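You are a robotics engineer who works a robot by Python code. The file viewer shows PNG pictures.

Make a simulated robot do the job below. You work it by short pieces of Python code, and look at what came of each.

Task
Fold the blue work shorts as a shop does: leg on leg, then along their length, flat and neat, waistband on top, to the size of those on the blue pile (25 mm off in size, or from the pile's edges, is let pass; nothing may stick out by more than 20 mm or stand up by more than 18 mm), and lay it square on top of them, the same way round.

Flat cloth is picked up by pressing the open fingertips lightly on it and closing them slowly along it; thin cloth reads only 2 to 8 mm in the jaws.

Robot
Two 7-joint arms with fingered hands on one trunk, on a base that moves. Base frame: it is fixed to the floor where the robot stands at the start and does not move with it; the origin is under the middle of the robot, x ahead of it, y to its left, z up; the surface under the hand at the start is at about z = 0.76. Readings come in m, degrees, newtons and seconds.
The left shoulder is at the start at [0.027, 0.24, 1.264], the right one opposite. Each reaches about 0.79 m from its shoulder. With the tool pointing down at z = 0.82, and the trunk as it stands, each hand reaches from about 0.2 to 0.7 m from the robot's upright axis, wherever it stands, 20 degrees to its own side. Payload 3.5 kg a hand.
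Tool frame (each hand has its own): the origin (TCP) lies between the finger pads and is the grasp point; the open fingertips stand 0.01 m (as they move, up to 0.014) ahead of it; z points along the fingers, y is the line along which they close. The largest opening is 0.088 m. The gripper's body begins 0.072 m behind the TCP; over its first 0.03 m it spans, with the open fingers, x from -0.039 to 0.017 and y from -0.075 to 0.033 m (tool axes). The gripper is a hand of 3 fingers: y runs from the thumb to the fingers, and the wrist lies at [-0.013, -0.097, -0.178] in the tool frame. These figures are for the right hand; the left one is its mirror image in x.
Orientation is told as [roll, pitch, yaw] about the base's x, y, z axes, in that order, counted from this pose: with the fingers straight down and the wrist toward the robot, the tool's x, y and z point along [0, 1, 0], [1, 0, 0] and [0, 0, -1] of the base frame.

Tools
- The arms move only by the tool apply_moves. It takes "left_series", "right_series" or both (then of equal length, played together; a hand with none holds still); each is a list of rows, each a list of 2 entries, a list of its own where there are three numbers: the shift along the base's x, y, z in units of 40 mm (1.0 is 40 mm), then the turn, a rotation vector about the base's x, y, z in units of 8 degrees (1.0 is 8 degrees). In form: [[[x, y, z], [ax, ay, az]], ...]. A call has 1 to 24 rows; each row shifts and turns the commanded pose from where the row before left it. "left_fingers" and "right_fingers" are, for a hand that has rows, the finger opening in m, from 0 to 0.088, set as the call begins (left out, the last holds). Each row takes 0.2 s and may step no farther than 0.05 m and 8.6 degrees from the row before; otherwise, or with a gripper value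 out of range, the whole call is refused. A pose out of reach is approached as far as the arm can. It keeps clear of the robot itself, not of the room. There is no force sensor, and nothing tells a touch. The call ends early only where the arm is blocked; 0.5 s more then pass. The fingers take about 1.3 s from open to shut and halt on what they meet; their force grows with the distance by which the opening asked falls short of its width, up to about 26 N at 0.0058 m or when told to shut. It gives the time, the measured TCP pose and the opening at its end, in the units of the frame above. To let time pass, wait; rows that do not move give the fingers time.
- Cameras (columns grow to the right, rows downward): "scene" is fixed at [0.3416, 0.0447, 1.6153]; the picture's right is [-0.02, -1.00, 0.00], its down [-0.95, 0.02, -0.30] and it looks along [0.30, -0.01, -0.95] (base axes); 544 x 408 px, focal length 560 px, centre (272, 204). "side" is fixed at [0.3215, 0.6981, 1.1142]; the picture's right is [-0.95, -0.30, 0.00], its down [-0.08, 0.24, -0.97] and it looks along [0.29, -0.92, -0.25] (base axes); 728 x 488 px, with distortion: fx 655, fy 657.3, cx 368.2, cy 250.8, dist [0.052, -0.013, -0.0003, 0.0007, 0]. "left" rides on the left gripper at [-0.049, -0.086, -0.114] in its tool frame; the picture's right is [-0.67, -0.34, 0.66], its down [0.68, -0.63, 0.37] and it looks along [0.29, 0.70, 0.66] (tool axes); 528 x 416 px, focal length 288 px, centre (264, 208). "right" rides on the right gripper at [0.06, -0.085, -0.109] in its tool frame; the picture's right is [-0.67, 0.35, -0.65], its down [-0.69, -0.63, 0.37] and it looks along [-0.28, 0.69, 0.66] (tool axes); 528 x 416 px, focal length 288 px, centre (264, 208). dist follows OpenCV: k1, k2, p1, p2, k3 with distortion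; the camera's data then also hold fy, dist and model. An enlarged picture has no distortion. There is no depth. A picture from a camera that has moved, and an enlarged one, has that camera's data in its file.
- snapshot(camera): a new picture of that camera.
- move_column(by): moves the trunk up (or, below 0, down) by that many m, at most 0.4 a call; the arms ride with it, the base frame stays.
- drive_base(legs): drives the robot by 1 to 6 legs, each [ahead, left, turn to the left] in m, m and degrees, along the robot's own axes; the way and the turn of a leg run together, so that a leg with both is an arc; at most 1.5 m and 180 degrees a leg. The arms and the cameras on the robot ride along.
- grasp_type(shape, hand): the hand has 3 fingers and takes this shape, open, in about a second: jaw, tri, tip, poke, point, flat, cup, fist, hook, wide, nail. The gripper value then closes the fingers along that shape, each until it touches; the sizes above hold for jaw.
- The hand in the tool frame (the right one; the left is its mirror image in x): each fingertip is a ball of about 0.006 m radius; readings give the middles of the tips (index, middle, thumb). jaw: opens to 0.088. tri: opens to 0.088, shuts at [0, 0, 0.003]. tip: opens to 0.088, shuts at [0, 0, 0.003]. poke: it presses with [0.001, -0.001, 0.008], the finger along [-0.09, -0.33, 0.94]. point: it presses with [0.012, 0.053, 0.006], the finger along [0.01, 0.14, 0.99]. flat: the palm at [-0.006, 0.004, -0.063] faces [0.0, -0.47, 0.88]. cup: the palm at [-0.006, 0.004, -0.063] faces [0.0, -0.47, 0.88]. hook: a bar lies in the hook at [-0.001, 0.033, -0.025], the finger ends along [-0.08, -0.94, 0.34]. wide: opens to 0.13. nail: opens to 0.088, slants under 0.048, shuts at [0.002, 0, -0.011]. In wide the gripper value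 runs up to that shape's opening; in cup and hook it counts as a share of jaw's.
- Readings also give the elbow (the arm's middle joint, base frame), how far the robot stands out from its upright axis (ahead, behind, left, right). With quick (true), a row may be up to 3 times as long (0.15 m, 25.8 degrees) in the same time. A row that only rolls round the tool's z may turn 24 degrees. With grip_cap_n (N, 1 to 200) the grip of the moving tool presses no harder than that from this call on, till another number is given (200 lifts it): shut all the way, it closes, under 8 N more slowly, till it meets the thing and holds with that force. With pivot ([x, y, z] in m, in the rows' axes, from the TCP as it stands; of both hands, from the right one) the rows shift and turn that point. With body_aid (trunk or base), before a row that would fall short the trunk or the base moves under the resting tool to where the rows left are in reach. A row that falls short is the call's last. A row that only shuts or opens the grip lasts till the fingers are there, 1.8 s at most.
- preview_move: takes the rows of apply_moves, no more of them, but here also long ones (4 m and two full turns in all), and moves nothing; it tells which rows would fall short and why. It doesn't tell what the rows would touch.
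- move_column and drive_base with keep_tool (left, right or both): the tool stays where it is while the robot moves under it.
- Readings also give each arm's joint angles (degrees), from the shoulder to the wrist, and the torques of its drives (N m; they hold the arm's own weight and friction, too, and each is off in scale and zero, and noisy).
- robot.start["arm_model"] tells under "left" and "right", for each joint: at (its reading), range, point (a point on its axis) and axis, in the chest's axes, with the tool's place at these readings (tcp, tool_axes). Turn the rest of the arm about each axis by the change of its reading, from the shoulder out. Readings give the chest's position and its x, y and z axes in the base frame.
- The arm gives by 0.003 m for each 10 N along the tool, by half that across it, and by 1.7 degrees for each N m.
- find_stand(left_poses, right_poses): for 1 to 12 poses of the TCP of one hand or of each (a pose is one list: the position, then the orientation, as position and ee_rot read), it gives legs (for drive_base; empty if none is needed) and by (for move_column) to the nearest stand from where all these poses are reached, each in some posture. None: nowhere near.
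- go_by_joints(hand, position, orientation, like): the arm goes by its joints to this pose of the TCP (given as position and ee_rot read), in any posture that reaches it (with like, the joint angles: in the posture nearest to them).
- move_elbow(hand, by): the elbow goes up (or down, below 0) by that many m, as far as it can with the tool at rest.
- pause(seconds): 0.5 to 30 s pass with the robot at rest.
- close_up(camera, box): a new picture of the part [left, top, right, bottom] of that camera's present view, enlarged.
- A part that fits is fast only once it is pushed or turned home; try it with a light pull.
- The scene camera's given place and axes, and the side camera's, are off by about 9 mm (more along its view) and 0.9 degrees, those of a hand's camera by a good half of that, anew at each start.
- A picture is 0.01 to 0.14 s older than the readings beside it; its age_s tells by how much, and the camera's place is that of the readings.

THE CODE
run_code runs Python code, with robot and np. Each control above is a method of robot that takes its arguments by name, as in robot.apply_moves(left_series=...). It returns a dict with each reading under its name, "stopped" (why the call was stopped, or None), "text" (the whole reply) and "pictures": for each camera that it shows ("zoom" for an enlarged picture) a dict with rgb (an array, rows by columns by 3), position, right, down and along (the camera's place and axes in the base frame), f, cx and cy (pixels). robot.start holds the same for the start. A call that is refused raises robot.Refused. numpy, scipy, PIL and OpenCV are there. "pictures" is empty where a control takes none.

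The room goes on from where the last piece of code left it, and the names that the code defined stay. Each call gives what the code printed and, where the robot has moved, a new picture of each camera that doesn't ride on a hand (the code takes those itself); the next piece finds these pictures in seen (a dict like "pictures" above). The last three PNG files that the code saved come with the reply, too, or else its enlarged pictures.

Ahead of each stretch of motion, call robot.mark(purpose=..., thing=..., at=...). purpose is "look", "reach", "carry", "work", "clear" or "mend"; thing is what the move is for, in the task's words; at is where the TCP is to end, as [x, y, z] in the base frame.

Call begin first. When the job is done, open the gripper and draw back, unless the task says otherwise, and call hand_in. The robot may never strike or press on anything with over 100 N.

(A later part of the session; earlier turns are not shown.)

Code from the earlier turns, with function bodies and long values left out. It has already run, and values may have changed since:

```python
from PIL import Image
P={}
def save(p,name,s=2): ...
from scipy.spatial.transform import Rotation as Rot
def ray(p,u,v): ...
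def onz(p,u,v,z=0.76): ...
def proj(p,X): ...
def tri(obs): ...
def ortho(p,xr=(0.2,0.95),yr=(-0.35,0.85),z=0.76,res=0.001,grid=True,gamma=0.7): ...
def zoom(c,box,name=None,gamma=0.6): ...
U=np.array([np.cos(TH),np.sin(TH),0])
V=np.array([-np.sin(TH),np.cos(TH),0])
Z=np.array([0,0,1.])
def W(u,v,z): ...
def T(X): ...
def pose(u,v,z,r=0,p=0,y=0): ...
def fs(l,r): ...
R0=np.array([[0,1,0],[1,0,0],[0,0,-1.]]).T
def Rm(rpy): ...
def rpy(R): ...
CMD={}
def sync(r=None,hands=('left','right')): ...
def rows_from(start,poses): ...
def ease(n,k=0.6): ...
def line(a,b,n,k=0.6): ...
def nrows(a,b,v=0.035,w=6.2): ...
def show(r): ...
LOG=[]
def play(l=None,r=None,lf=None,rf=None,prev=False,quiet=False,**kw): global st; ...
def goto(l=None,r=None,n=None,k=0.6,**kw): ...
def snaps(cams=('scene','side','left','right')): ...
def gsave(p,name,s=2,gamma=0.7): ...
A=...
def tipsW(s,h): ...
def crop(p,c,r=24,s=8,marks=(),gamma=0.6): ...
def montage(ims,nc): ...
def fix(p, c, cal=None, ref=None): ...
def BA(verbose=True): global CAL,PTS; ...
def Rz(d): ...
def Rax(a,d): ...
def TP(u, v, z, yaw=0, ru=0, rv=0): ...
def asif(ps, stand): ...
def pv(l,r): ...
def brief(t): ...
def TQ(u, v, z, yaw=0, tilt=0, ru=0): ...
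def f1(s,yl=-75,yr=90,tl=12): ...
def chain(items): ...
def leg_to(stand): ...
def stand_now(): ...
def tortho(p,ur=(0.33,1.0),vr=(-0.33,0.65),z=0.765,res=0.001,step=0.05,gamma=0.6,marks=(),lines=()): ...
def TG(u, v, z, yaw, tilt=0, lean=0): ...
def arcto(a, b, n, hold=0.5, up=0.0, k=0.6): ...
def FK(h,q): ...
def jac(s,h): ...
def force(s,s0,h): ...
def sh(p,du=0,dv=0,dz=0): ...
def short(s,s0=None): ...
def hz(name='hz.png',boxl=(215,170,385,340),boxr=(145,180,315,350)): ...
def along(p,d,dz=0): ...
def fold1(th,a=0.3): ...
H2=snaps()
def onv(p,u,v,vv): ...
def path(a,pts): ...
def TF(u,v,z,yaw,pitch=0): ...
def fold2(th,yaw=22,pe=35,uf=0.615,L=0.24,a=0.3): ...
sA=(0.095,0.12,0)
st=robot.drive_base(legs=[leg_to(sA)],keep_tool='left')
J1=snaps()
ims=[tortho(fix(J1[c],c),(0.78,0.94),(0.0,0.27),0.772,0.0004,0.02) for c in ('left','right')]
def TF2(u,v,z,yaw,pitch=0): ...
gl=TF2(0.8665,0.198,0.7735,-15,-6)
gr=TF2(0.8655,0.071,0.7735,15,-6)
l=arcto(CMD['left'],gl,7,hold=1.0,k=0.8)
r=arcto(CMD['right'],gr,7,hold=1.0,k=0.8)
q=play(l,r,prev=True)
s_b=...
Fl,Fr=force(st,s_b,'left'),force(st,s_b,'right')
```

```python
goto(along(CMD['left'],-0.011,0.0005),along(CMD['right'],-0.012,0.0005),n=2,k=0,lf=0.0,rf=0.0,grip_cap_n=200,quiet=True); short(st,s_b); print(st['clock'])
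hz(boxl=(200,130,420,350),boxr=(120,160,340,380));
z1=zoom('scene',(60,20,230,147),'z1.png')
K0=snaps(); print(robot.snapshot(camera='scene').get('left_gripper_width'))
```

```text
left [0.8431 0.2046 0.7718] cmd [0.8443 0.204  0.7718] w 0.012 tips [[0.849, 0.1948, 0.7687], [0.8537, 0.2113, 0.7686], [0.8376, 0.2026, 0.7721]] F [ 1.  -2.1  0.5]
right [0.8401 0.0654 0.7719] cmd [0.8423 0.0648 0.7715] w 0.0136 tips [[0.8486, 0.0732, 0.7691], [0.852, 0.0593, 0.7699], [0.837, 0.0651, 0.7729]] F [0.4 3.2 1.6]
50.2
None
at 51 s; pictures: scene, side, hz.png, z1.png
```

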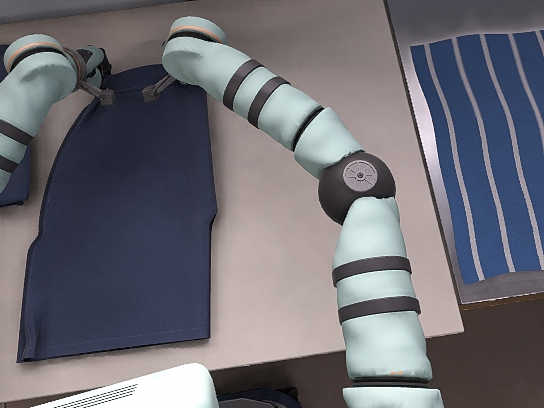

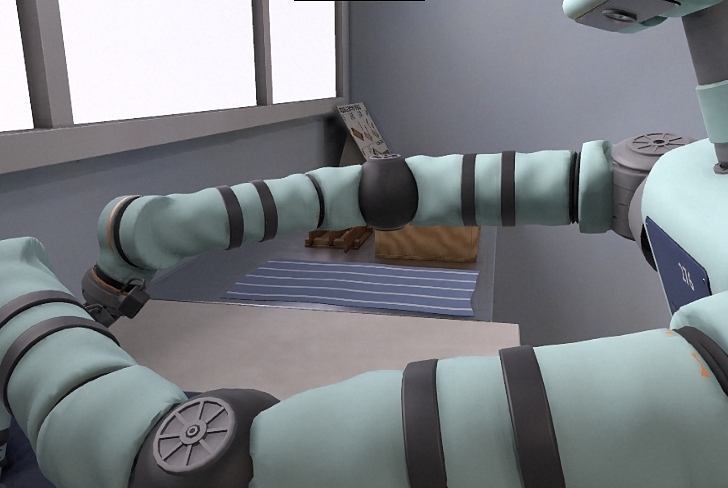

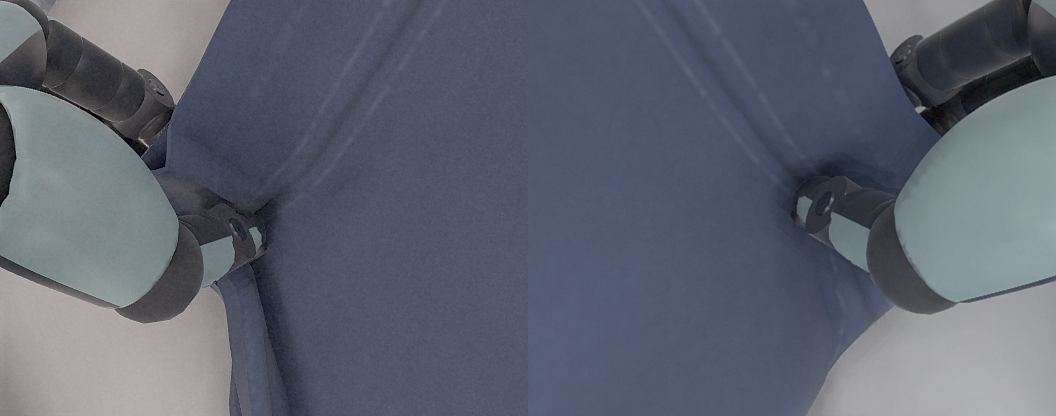

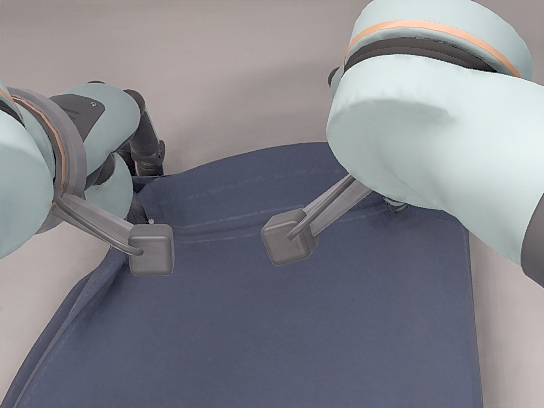

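```python
g2L,g2R=CMD['left'],CMD['right']; t2L,t2R=T(g2L[0]),T(g2R[0]); UF=0.615
def fold2(th,pe=40,a=0.3,uf=None):
    uf=uf or UF
    t=np.radians(th); f=(1-a)/(abs(np.cos(t))+abs(np.sin(t)))+a
    z0=np.interp(th,[0,90,180],[0.7718,0.771,0.79]); pit=pe*np.clip((th-10)/150,0,1); out=[]
    for g,tt in ((g2L,t2L),(g2R,t2R)):
        L=tt[0]-uf
        out.append((W(uf+L*f*np.cos(t),tt[1],z0+L*f*np.sin(t)),Rax(V,-pit)@g[1]))
    return tuple(out)
sA=stand_now()
for sB in [(-0.10,0.13,0),(-0.12,0.13,0),(-0.14,0.13,0)]:
    e=fold2(180)
    print(sB,brief(pv(*chain([(fold2(t),sA) for t in (20,45,70,90)]+[(fold2(t),sB) for t in (90,110,135,160,180)]+[((sh(e[0],-0.03,0,0.01),sh(e[1],-0.03,0,0.01)),sB)]))))
ps=[fold2(90*s) for s in ease(15,0.6)]
l,r=[p[0] for p in ps],[p[1] for p in ps]
q=play(l,r,prev=True)
if 'every row' in q['text']:
    robot.mark(purpose='work',thing='blue work shorts: fold along their length',at=[float(x) for x in fold2(180)[1][0]])
    play(l,r)
    K1=snaps(); gsave(K1['left'],'l.png'); gsave(K1['right'],'r.png')
```

```text
(-0.1, 0.13, 0) left hand would fall short: row 10 (row 10: joint 4 at its end (1 is at the shoulder); short by 0.029 m and 0.0 degrees / right hand would fall short: row 10 (row 10: joint 4, 7 at its end (1 is at the shoulder); short by 0.019 m and 0.0 degr
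(-0.12, 0.13, 0) left hand would fall short: row 10 (row 10: joint 4 at its end (1 is at the shoulder); short by 0.008 m and 0.0 degrees
(-0.14, 0.13, 0) OK
every row is in reach
left fingertips at the last pose, as now bent (base frame): [[0.593, 0.275, 0.999], [0.592, 0.29, 1.001], [0.578, 0.279, 0.997]]
right fingertips at the last pose, as now bent (base frame): [[0.609, 0.151, 0.998], [0.613, 0.136, 0.999], [0.597, 0.143, 0.997]]
t 54.6 stopped None
left pos [0.5836, 0.2807, 0.9996] uvz [0.6142 0.2053 0.9996] rot [5.4, -14.6, -8.1] w 0.0016 
   q [106.1, 59.8, -45.5, 128.5, 104.9, -123.4, 111.2] tau [10.61, 5.37, 5.19, -2.15, -0.46, -0.7, 0.0] elbow [0.418, 0.565, 1.053] 
   tips [[-0.0067, 0.0082, 0.0036], [0.0091, 0.0043, 0.0033], [-0.0041, -0.0047, 0.001]]
right pos [0.6, 0.1417, 0.9981] uvz [0.613  0.0654 0.9981] rot [-5.6, -14.7, 22.4] w 0.0044 
   q [133.0, 63.6, -77.7, 126.7, 98.6, -97.8, 110.9] tau [9.32, 3.37, 4.64, -2.49, -0.49, -0.66, -0.1] elbow [0.483, -0.194, 1.152] 
   tips [[0.0045, 0.0104, 0.0037], [-0.0078, 0.0072, 0.0024], [0.0042, -0.0022, 0.0011]]
base [0.0762, 0.1328, 7.2] chest [0.1561, 0.1403, 0.996] [[0.9304, 0.1172, -0.3472], [-0.125, 0.9922, -0.0001], [0.3444, 0.0435, 0.9378]] out [0.56, 0.26, 0.46, 0.43] [-0.089, 0.365]
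at 55 s; pictures: scene, side, l.png, r.png
```

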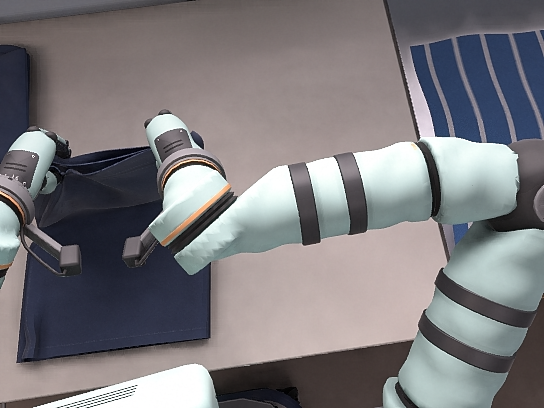

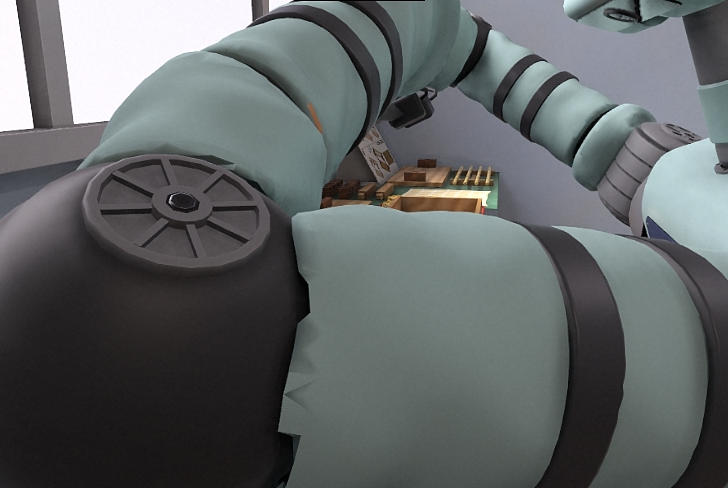

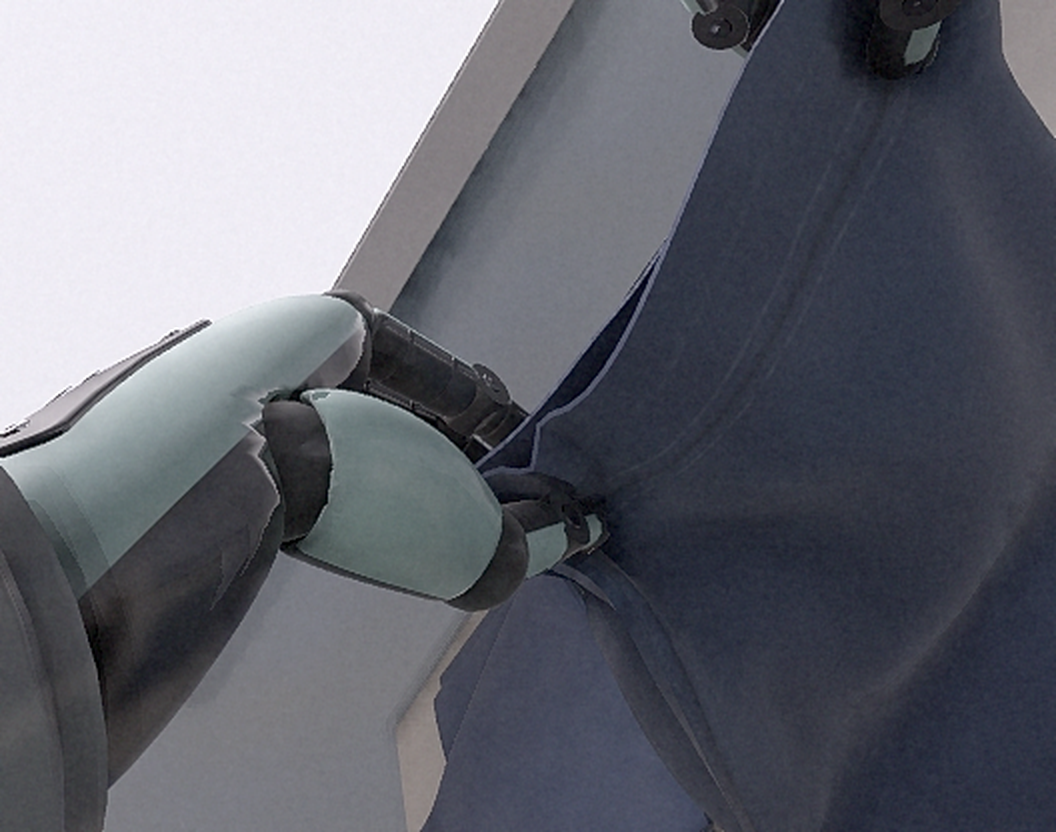

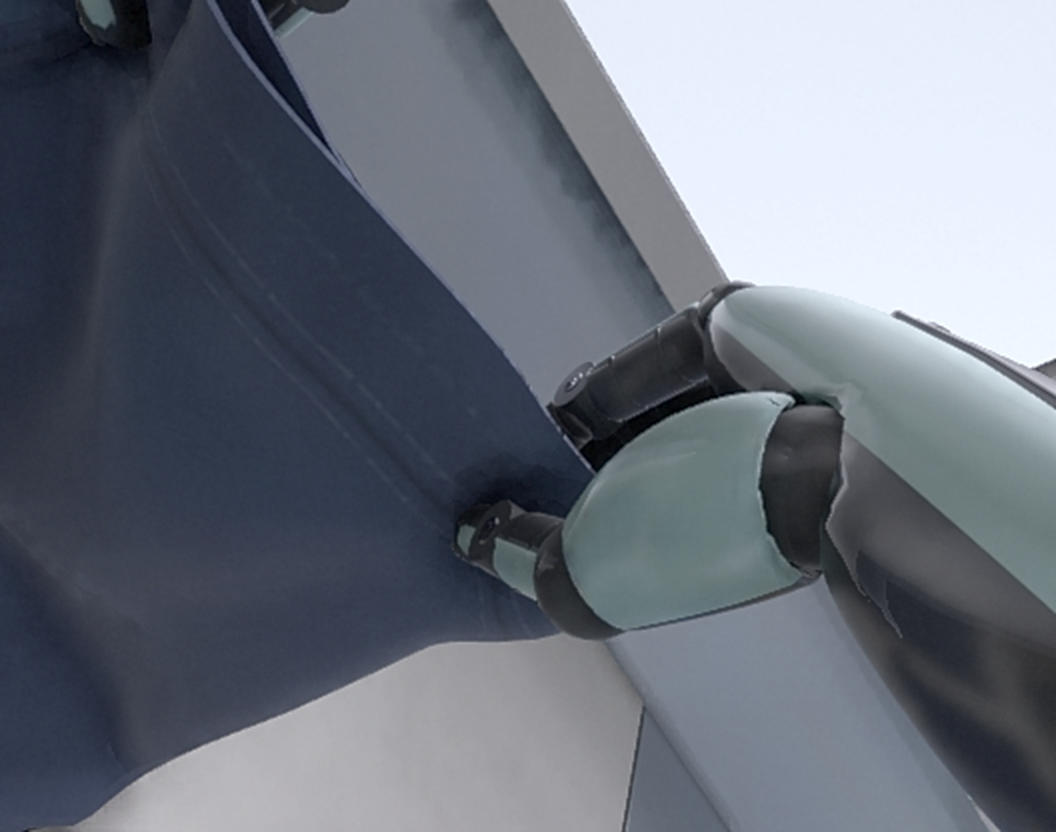

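```python
z1=zoom('scene',(20,110,230,267),'z1.png')
robot.mark(purpose='work',thing='blue work shorts: fold along their length',at=[float(x) for x in fold2(180)[1][0]])
st=robot.drive_base(legs=[leg_to((-0.135,0.13,0))],keep_tool='both'); LOG.append(st); show(st); print(stand_now()); print(T(CMD['left'][0]),T(CMD['right'][0])); sync()
K2=snaps(); z2=zoom('scene',(20,110,230,267),'z2.png')
```

```text
t 60.5 stopped None
left pos [0.585, 0.2824, 1.0001] uvz [0.6158 0.2069 1.0001] rot [5.6, -14.6, -8.0] w 0.0016 
   q [104.3, 38.4, -40.5, 72.7, 74.1, -95.3, 59.3] tau [14.63, 6.21, 5.48, 1.37, -0.47, -0.05, 0.08] elbow [0.247, 0.456, 1.013] 
   tips [[-0.0067, 0.0082, 0.0036], [0.0091, 0.0043, 0.0033], [-0.0041, -0.0047, 0.001]]
right pos [0.6026, 0.144, 0.9985] uvz [0.6159 0.0673 0.9985] rot [-5.6, -14.7, 22.6] w 0.0044 
   q [120.9, 46.3, -74.0, 72.2, 86.7, -75.4, 64.5] tau [14.35, 5.99, 5.65, -0.93, -0.55, -0.02, 0.02] elbow [0.308, -0.139, 1.091] 
   tips [[0.0045, 0.0104, 0.0037], [-0.0078, 0.0072, 0.0024], [0.0042, -0.0022, 0.0011]]
base [-0.1463, 0.1079, 7.5] chest [-0.0663, 0.1202, 0.9951] [[0.9293, 0.12, -0.3492], [-0.1281, 0.9918, -0.0002], [0.3463, 0.0449, 0.937]] out [0.78, 0.26, 0.37, 0.37] [-0.089, 0.366]
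(np.float64(-0.1316), np.float64(0.1254), 0.3)
[0.615  0.204  1.0003] [0.615  0.0648 0.9983]
at 61 s; pictures: scene, side, z1.png, z2.png
```

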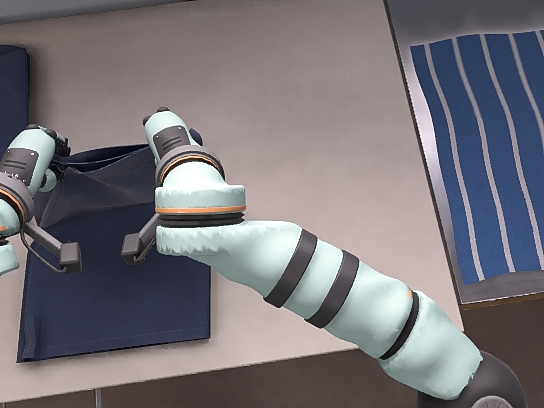

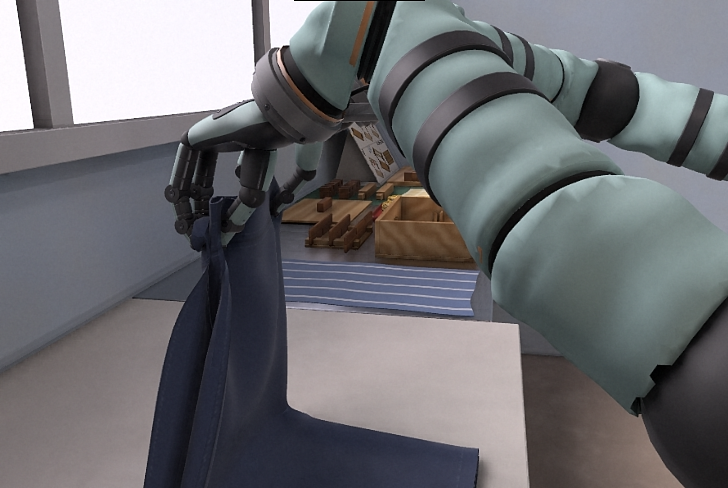

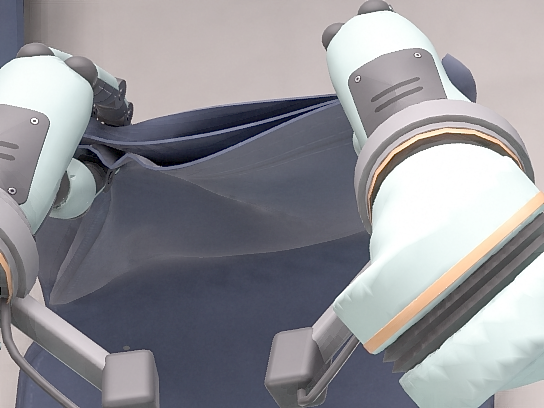

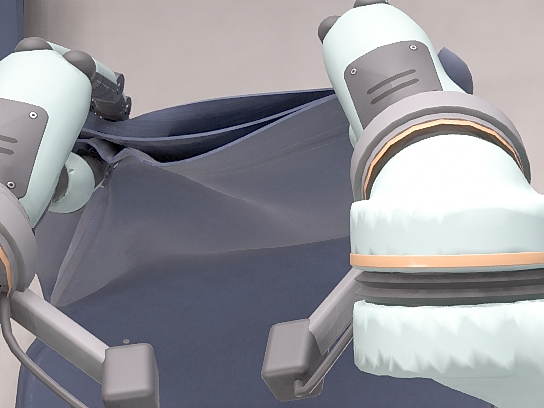

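```python
z1=zoom('side',(150,160,330,280),'z1.png'); z2=zoom('side',(100,180,500,488),'z2.png')
```

```text
at 61 s; pictures: z1.png, z2.png
```

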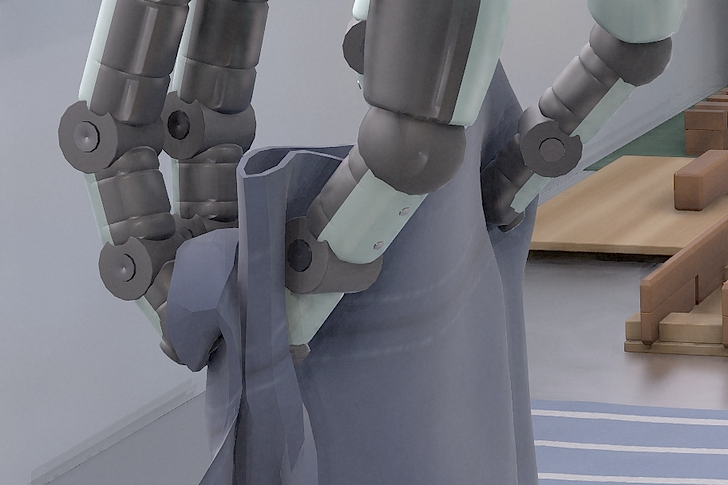

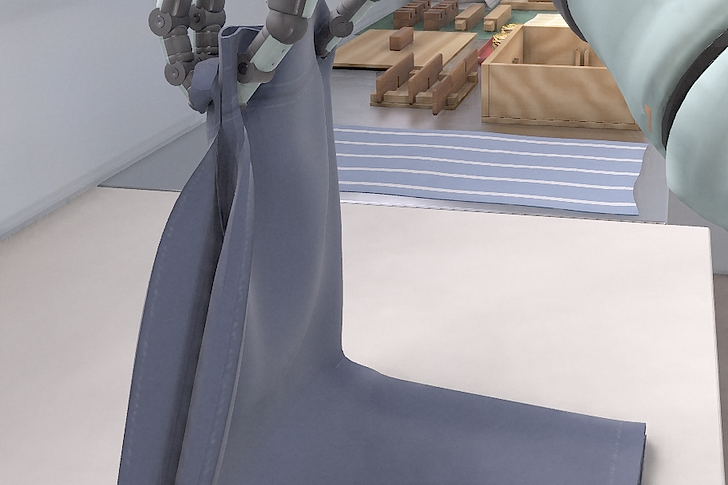

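```python
ps=[fold2(90+90*s) for s in ease(17,0.7)]
l,r=[p[0] for p in ps],[p[1] for p in ps]
q=play(l,r,prev=True)
if 'every row' in q['text']:
    robot.mark(purpose='work',thing='blue work shorts: fold along their length',at=[float(x) for x in fold2(180)[1][0]])
    play(l,r)
    K3=snaps(); gsave(K3['left'],'l.png'); gsave(K3['right'],'r.png'); Image.fromarray(tortho(fix(K3['scene'],'scene'),(0.3,0.75),(-0.05,0.42),z=0.776,res=0.0006)).save('o2.png')
```

```text
every row is in reach
left fingertips at the last pose, as now bent (base frame): [[0.367, 0.243, 0.79], [0.364, 0.259, 0.791], [0.354, 0.247, 0.785]]
right fingertips at the last pose, as now bent (base frame): [[0.386, 0.122, 0.791], [0.387, 0.11, 0.793], [0.375, 0.116, 0.787]]
t 64.6 stopped None
left pos [0.3569, 0.2503, 0.79] uvz [0.3855 0.2036 0.79  ] rot [11.5, -32.5, -10.7] w 0.0012 
   q [63.3, 46.5, -60.4, 138.8, 28.2, -113.8, 103.8] tau [8.34, 3.87, 4.6, 2.33, -0.29, -0.33, 0.03] elbow [0.146, 0.541, 0.836] 
   tips [[-0.0067, 0.0082, 0.0036], [0.0091, 0.0043, 0.0033], [-0.0041, -0.0047, 0.001]]
right pos [0.376, 0.1127, 0.7902] uvz [0.3872 0.0647 0.7902] rot [-11.3, -32.8, 24.9] w 0.004 
   q [93.1, 51.0, -90.2, 137.8, 40.8, -119.7, 135.6] tau [9.15, 4.92, 4.54, 1.7, -0.43, -0.38, -0.04] elbow [0.304, -0.202, 0.957] 
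   tips [[0.0045, 0.0104, 0.0037], [-0.0078, 0.0072, 0.0024], [0.0042, -0.0022, 0.0011]]
base [-0.1462, 0.1079, 7.5] chest [-0.0675, 0.1201, 0.9954] [[0.9299, 0.1201, -0.3477], [-0.1281, 0.9918, -0.0002], [0.3448, 0.0447, 0.9376]] out [0.54, 0.26, 0.45, 0.44] [-0.089, 0.366]
at 65 s; pictures: scene, side, l.png, r.png, o2.png
```

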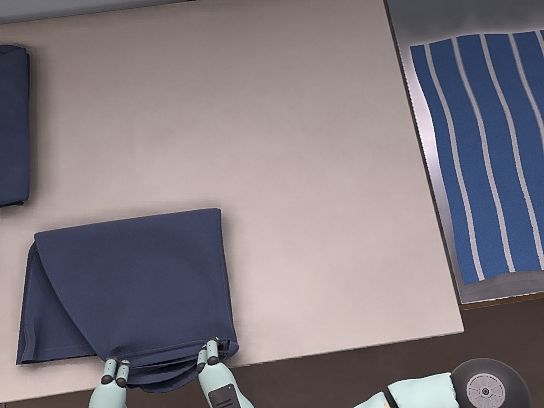

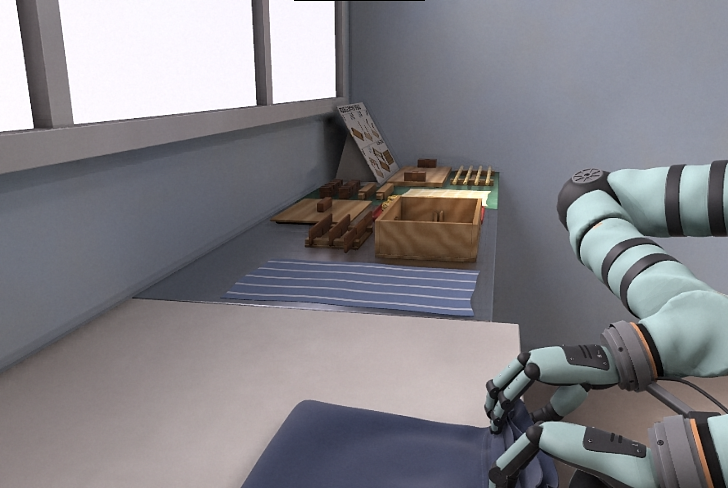

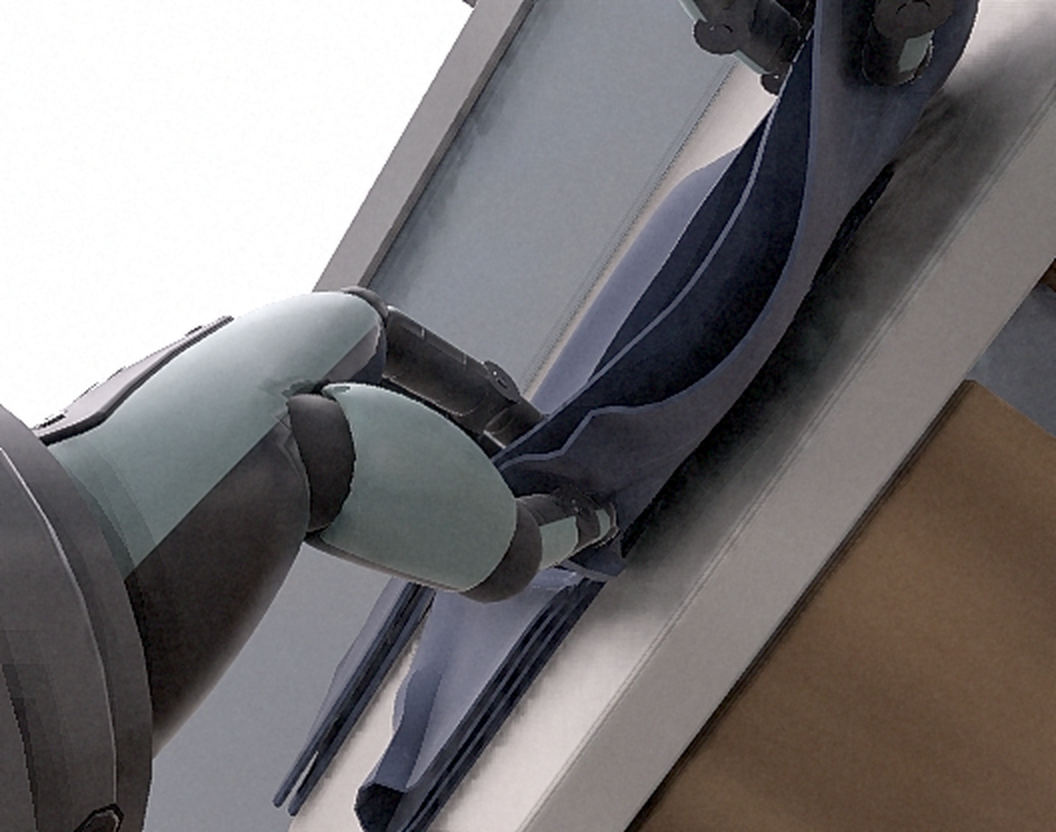

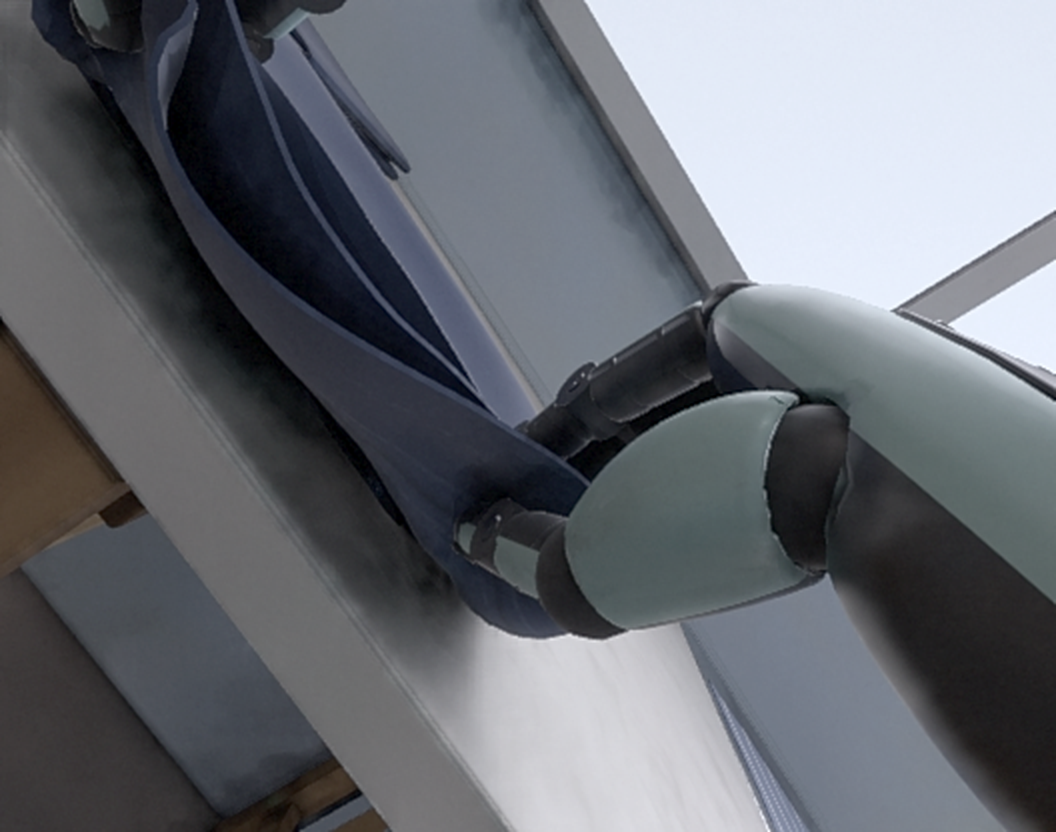

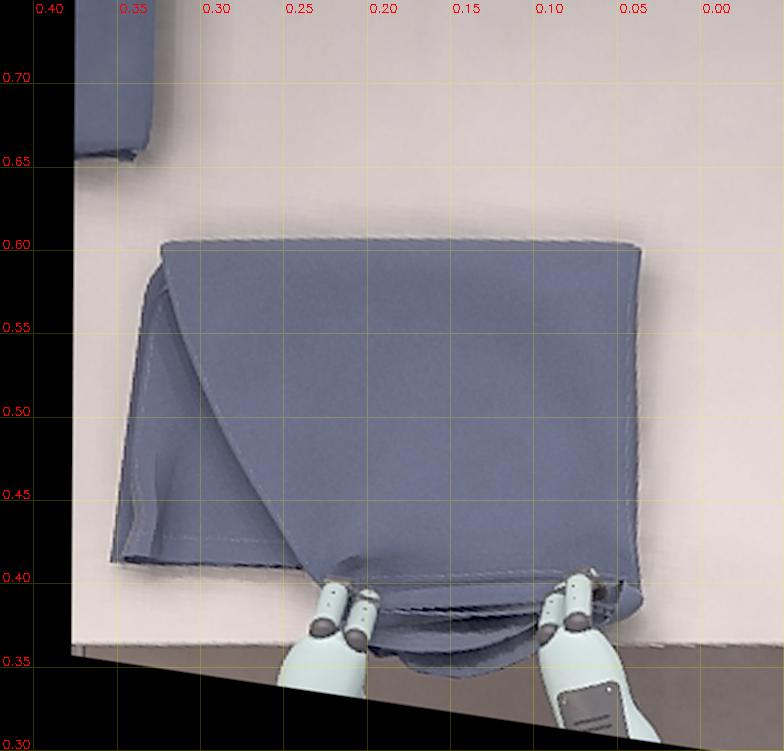

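```python
def pit(p,du,dz,dp,dv=0): return (p[0]+W(du,dv,dz),Rax(V,-dp)@p[1])
seq=[(-0.002,0.0,-2),(-0.009,-0.001,-6),(-0.019,-0.003,-11),(-0.031,-0.006,-17),(-0.044,-0.007,-23),(-0.057,-0.005,-28),(-0.068,0.002,-32),(-0.072,0.02,-34),(-0.062,0.045,-34),(-0.042,0.065,-34),(-0.025,0.075,-34)]
l=[pit(CMD['left'],*s) for s in seq]; r=[pit(CMD['right'],*s) for s in seq]
q=play(l,r,prev=True)
if 'every row' in q['text']:
    robot.mark(purpose='clear',thing='waistband of the blue work shorts',at=[float(x) for x in r[-1][0]])
    play(l,r,lf=0.036,rf=0.036)
    K4=snaps(); gsave(K4['left'],'l.png'); gsave(K4['right'],'r.png'); Image.fromarray(tortho(fix(K4['scene'],'scene'),(0.3,0.75),(-0.05,0.42),z=0.776,res=0.0006)).save('o2.png')
```

```text
every row is in reach
left fingertips at the last pose, as now bent (base frame): [[0.341, 0.24, 0.86], [0.339, 0.256, 0.862], [0.328, 0.244, 0.863]]
right fingertips at the last pose, as now bent (base frame): [[0.36, 0.119, 0.861], [0.362, 0.106, 0.862], [0.349, 0.113, 0.864]]
t 67.7 stopped None
left pos [0.3333, 0.2468, 0.8643] uvz [0.3616 0.2031 0.8643] rot [1.6, 0.0, -7.7] w 0.036 
   q [80.3, 44.6, -37.8, 131.2, 105.1, -140.2, 119.2] tau [10.63, 3.97, 5.09, 0.69, -0.27, -0.12, 0.08] elbow [0.204, 0.518, 0.909] 
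   tips [[-0.0055, 0.0248, 0.0036], [0.0091, 0.0236, 0.0037], [-0.0004, -0.0246, 0.0019]]
right pos [0.3531, 0.1105, 0.8641] uvz [0.3642 0.0654 0.8641] rot [-1.5, 0.1, 22.1] w 0.0352 
   q [109.3, 60.0, -72.0, 130.7, 94.3, -100.2, 113.8] tau [10.2, 3.35, 5.65, -0.48, -0.42, -0.01, 0.06] elbow [0.295, -0.219, 1.053] 
   tips [[0.0049, 0.0244, 0.0037], [-0.0091, 0.0243, 0.0042], [-0.0001, -0.0243, 0.0032]]
base [-0.1463, 0.1079, 7.5] chest [-0.0673, 0.1199, 0.9952] [[0.9297, 0.1201, -0.3481], [-0.1281, 0.9918, 0.0], [0.3452, 0.0446, 0.9375]] out [0.55, 0.26, 0.43, 0.44] [-0.089, 0.366]
at 68 s; pictures: scene, side, l.png, r.png, o2.png
```

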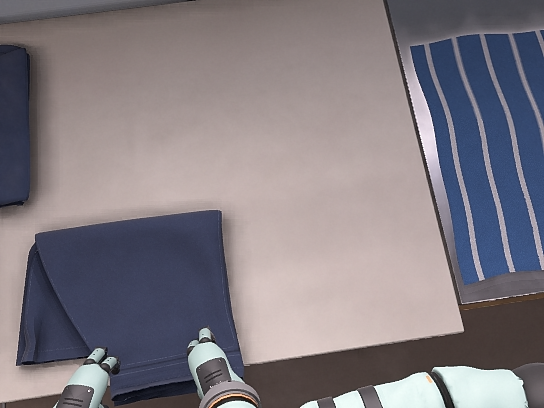

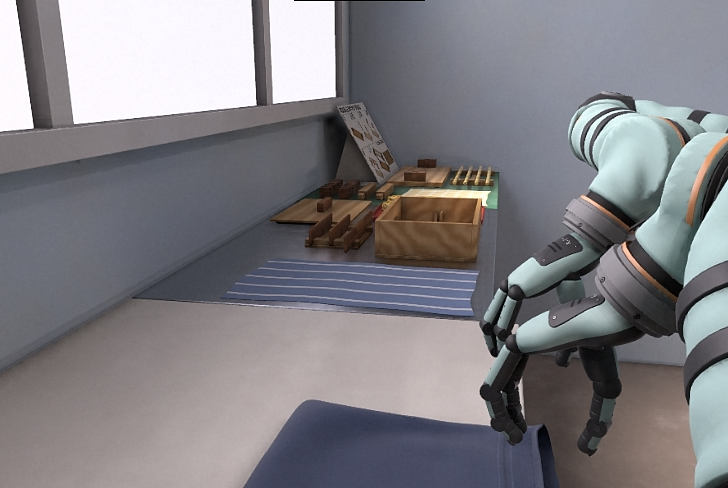

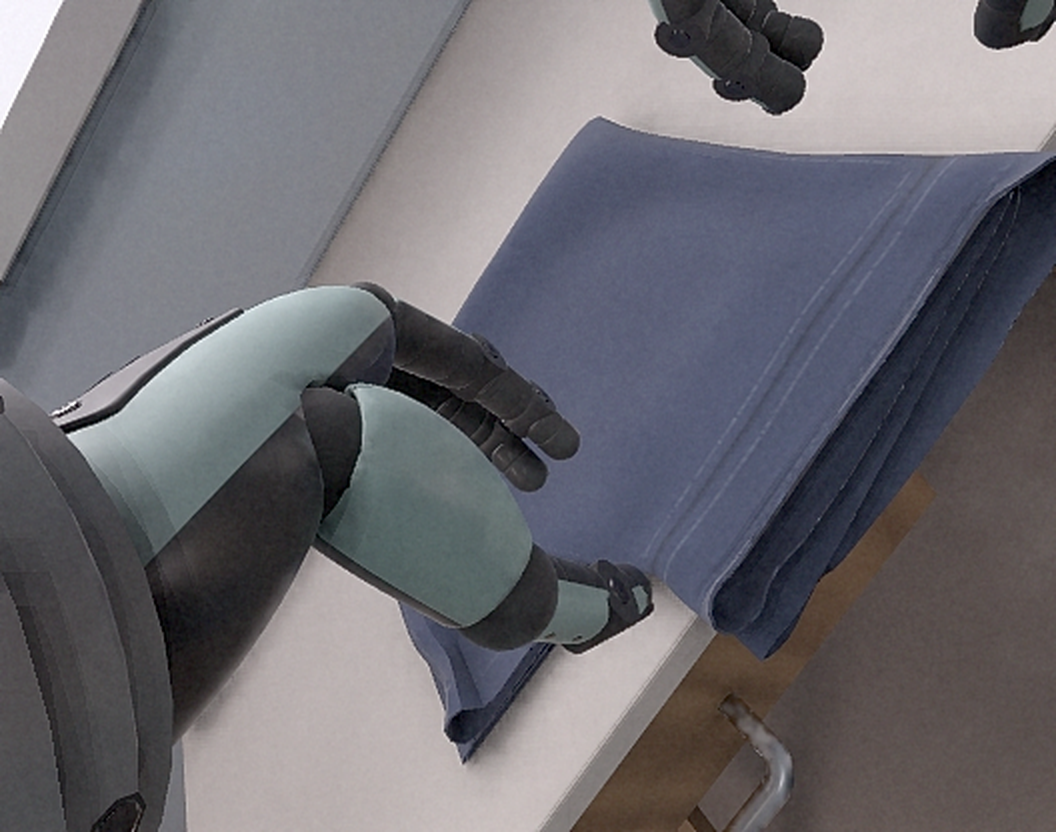

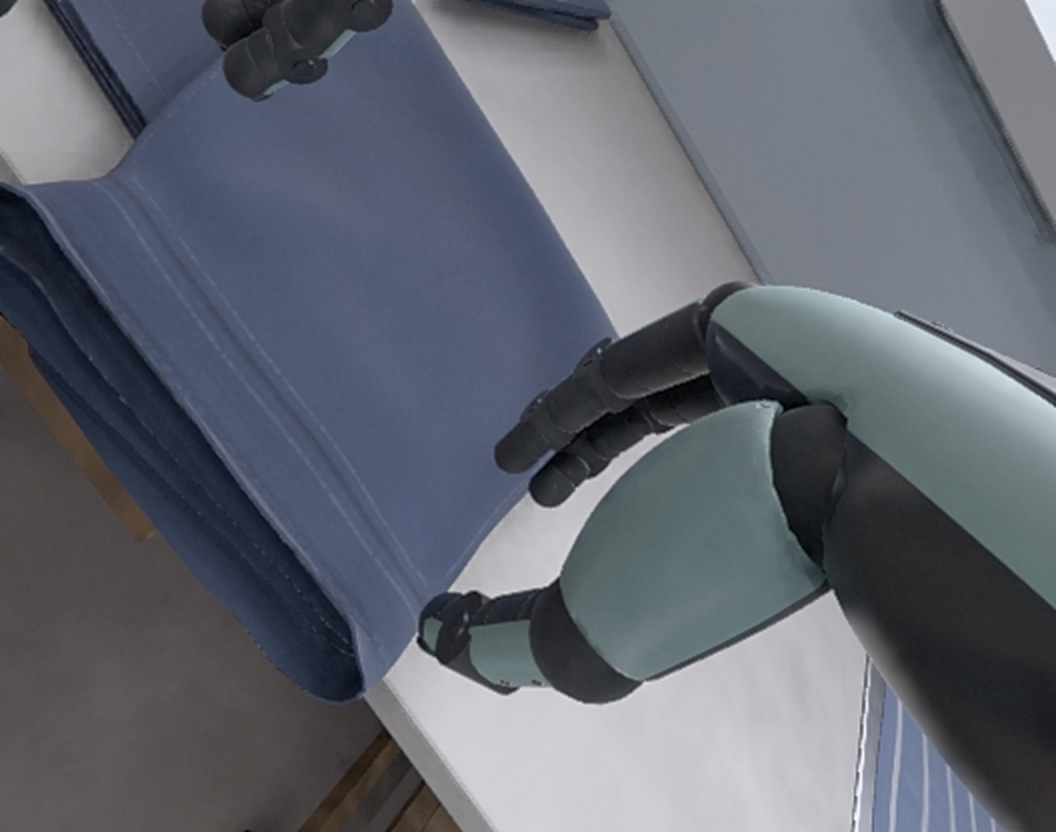

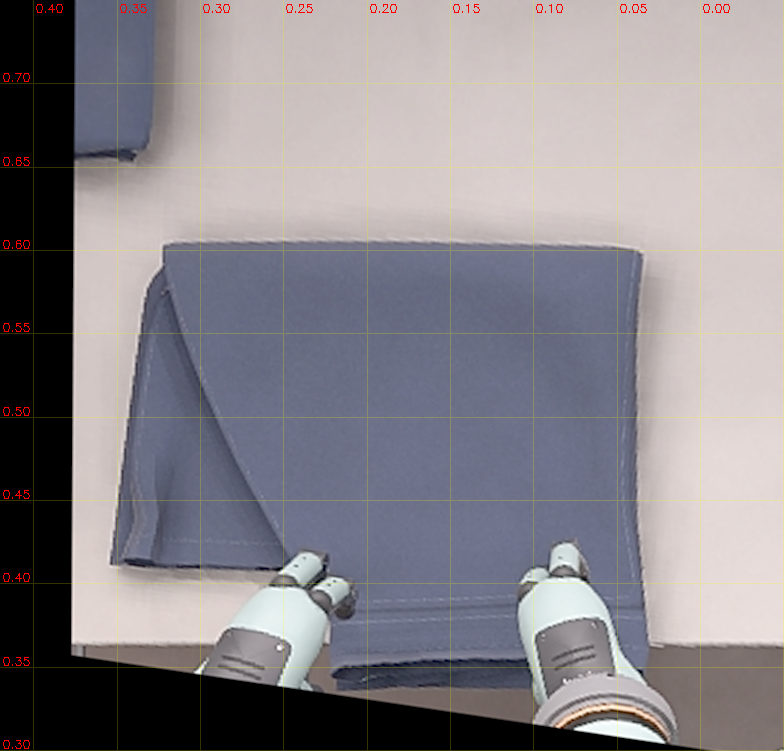

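```python
def line_uz(obs):
    # a line along v, seen at pixels in several pictures: find its (u,z)
    M=[];b=[]
    for p,px in obs:
        for u,v in px:
            o,d=ray(p,u,v); o=T(o); d=T(d); n=np.array([d[2],-d[0]]); n/=np.linalg.norm(n); M.append(n); b.append(n@[o[0],o[2]])
    x,res,_,_=np.linalg.lstsq(np.array(M),np.array(b),rcond=None); return x,(np.array(M)@x-b).round(4)
zs=zoom('side',(0,60,200,200),'z1.png')
print('sill lower',line_uz([(fix(P['side'],'side'),[(0,173),(336,110)]),(fix(A['left'],'left'),[(287,0),(135,410)]),(fix(A['right'],'right'),[(308,0),(365,142)])]))
print('sill upper',line_uz([(fix(P['side'],'side'),[(0,132),(336,99)]),(fix(A['left'],'left'),[(265,0),(90,414)]),(fix(A['right'],'right'),[(329,0),(387,145)])]))
pr=fix(H2['right'],'right'); bx,by,bh=H2['st']['robot x, y, heading']
for z in (0.05,0.15,0.25): print(z,[(Rz(-bh)@(onz(pr,u/2,v/2,z)-[bx,by,0]))[:2].round(3).tolist() for u,v in [(137,470),(128,510),(100,550),(0,592)]])
gsave(K4['scene'],'s.png')
z2=zoom('left',(190,40,528,390),'z2.png')
```

```text
sill lower (array([0.9813, 1.0058]), array([ 0.0008, -0.0027,  0.0077, -0.0076, -0.0054,  0.007 ]))
sill upper (array([1.0123, 1.0437]), array([ 0.006 , -0.0064, -0.0013,  0.0019, -0.0013,  0.0011]))
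0.05 [[0.112, 0.248], [0.172, 0.212], [0.218, 0.155], [0.224, 0.033]]
0.15 [[0.138, 0.217], [0.192, 0.184], [0.234, 0.132], [0.239, 0.021]]
0.25 [[0.163, 0.185], [0.213, 0.156], [0.25, 0.11], [0.255, 0.009]]
at 68 s; pictures: z1.png, s.png, z2.png
```

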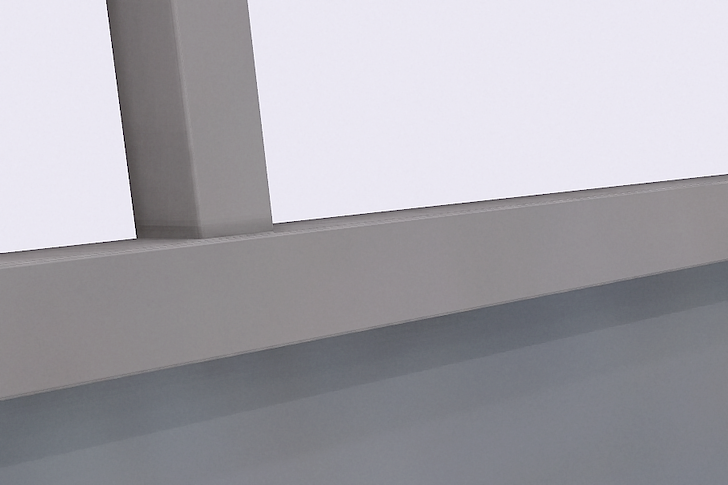

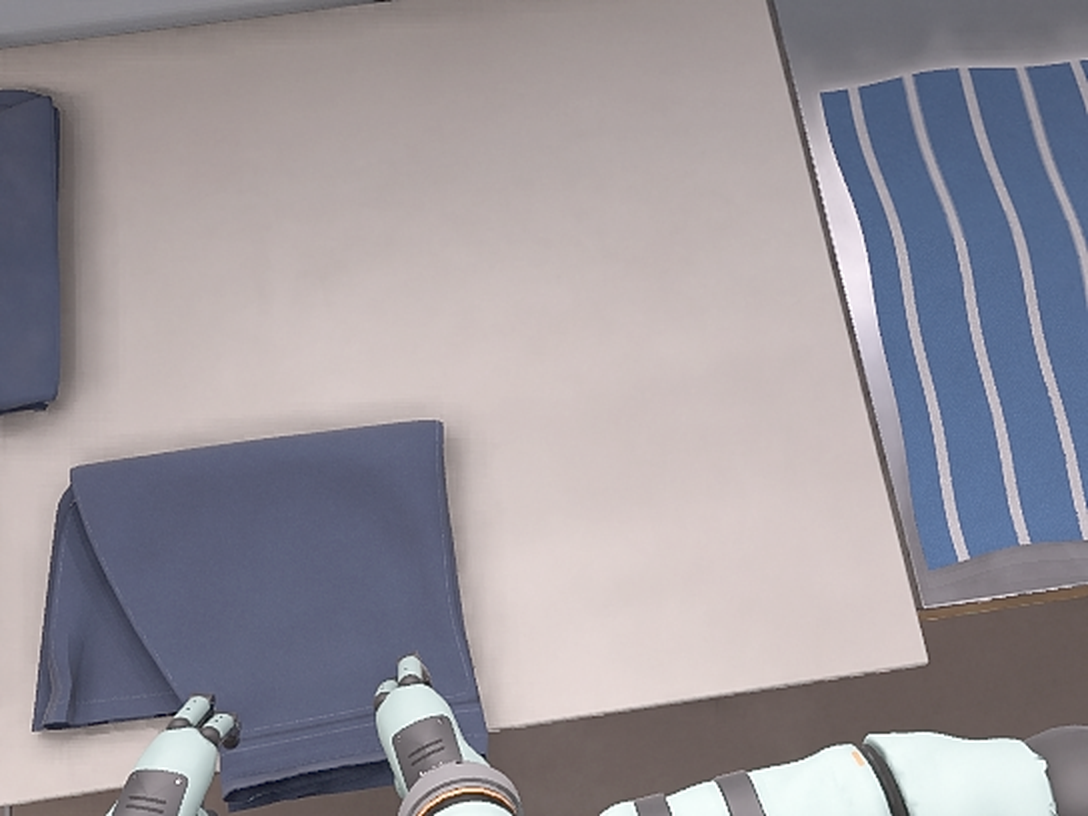

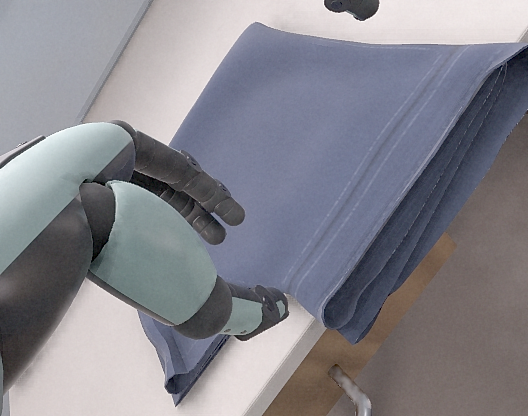

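```python
def tri3(obs):
    X,e=tri([(fix(pi[c],c),u,v) for pi,c,u,v in obs]); return T(X).round(4),[x.tolist() for x in e]
print('fold R top',tri3([(K4,'scene',219,212.5),(K4,'side',307,400.5),(K4,'left',300,59)]))
print('fold line',line_uz([(fix(K4['side'],'side'),[(270,447),(250,477)]),(fix(K4['scene'],'scene'),[(120,220),(160,215)]),(fix(K4['right'],'right'),[(240,55),(280,120)])]))
def Rdest(al,be): return Rax(U,be)@Rz(-90)@Rax(U,al)@Rz(7.2)@R0
def lay(s,al=(30,30),be=(30,40),v0=0.57,z0=1.03):
    v=v0+(0.358-v0)*s; z=z0+(0.81-z0)*s; b=be[0]+(be[1]-be[0])*s
    return (W(0.888,v,z),Rdest(al[0],b)),(W(0.678,v,z),Rdest(al[1],b))
def Rpick(al,ga=10): return Rax(V,ga)@Rax(U,al)@Rz(7.2)@R0
def interp(a,b,s):
    rv=Rot.from_matrix(b[1]@a[1].T).as_rotvec(); return (a[0]+(b[0]-a[0])*s,Rot.from_rotvec(rv*s).as_matrix()@a[1])
def carry_chain(al,Sp,Sd,be=(30,40)):
    g=((W(0.575,0.282,0.78),Rpick(al[0])),(W(0.575,0.072,0.78),Rpick(al[1])))
    up=tuple((p[0]+Z*0.28,Rax(V,10)@p[1]) for p in g); pre=tuple((p[0]+Z*0.06,p[1]) for p in g)
    l,r=chain([(pre,Sp),(g,Sp),(up,Sp)])
    l2,r2=chain([(lay(s,al,be),Sd) for s in (0,0.33,0.66,1,1.0)]); l2[-1]=asif(sh(lay(1,al,be)[0],0,-0.05,0.0),Sd); r2[-1]=asif(sh(lay(1,al,be)[1],0,-0.05,0.0),Sd)
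    return l+[interp(l[-1],l2[0],0.5)]+l2, r+[interp(r[-1],r2[0],0.5)]+r2
for al in ((20,20),(35,35)):
  for vb in (0.42,0.50,0.58):
    for ph in (-10,-22):
        print(al,vb,ph,brief(pv(*carry_chain(al,(0.0,0.05,15),(0.08,vb,ph)))))
```

```text
fold R top (array([0.5939, 0.0365, 0.7823]), [[1.0, 0.1], [0.8, 0.8], [-1.6, 0.4]])
fold line (array([0.6031, 0.7851]), array([-0.0007,  0.0004,  0.0006, -0.0004,  0.0003, -0.0002]))
(20, 20) 0.42 -10 left hand would fall short: row 5, 6, 7, 8, 9 (row 5: the arm is stretched; short by 0.065 m and 16.0 degrees / right hand would fall short: row 5, 6, 7 (row 5: the arm would meet the robot's body; short by 0.083 m and 14.0 degrees;
(20, 20) 0.42 -22 left hand would fall short: row 8, 9 (row 8: the arm would meet the other arm; short by 0.038 m and 1.0 degrees / right hand would fall short: row 5, 6, 7, 8 (row 5: the arm would meet the robot's body; short by 0.158 m and 17.0 degre
(20, 20) 0.5 -10 left hand would fall short: row 5, 6, 7, 8, 9 (row 5: the arm is stretched; short by 0.075 m and 22.0 degrees / right hand would fall short: row 5, 6 (row 5: the arm would meet the other arm; short by 0.085 m and 18.0 degrees; anoth
(20, 20) 0.5 -22 left hand would fall short: row 5, 7, 8, 9 (row 5: the arm is stretched; short by 0.008 m and 1.0 degrees / right hand would fall short: row 5, 6, 7 (row 5: the arm would meet the robot's body; short by 0.093 m and 12.0 degrees;
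(20, 20) 0.58 -10 left hand would fall short: row 5, 6, 7, 8, 9 (row 5: the arm is stretched; short by 0.094 m and 32.0 degrees / right hand would fall short: row 5, 6 (row 5: the arm would meet the other arm; short by 0.068 m and 19.0 degrees; anoth
(20, 20) 0.58 -22 left hand would fall short: row 5, 6, 7, 8, 9 (row 5: the arm is stretched; short by 0.042 m and 9.0 degrees / right hand would fall short: row 5, 6 (row 5: the arm would meet the other arm; short by 0.034 m and 5.0 degrees; anothe
(35, 35) 0.42 -10 left hand would fall short: row 8, 9 (row 8: the arm is stretched; short by 0.065 m and 2.0 degrees / right hand would fall short: row 5, 6, 7, 8, 9 (row 5: the arm would meet the robot's body; short by 0.099 m and 17.0 de
(35, 35) 0.42 -22 left hand would fall short: row 9 (row 9: the arm would meet the other arm; short by 0.025 m and 0.0 degrees; another po / right hand would fall short: row 5, 6, 7, 8, 9 (row 5: the arm would meet the robot's body; short by 0.155 m and 17.0 de
(35, 35) 0.5 -10 left hand would fall short: row 6, 7, 8, 9 (row 6: the arm is stretched; short by 0.012 m and 0.0 degrees / right hand would fall short: row 5, 6, 7, 8, 9 (row 5: joint 1, 7 at its end (1 is at the shoulder); short by 0.056 m an
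(35, 35) 0.5 -22 left hand would fall short: row 8, 9 (row 8: the arm is stretched; short by 0.019 m and 1.0 degrees / right hand would fall short: row 5, 6, 7, 8 (row 5: the arm would meet the robot's body; short by 0.097 m and 13.0 degre
(35, 35) 0.58 -10 left hand would fall short: row 5, 6, 7, 8, 9 (row 5: the arm is stretched; short by 0.033 m and 11.0 degrees / right hand would fall short: row 5, 6, 7, 8, 9 (row 5: joint 1, 7 at its end (1 is at the shoulder); short by 0.037 m an
(35, 35) 0.58 -22 left hand would fall short: row 7, 8, 9 (row 7: the arm is stretched; short by 0.031 m and 1.0 degrees / right hand would fall short: row 5, 6 (row 5: the arm would meet the robot's body; short by 0.043 m and 7.0 degrees; ano
at 68 s; pictures: scene, side
```

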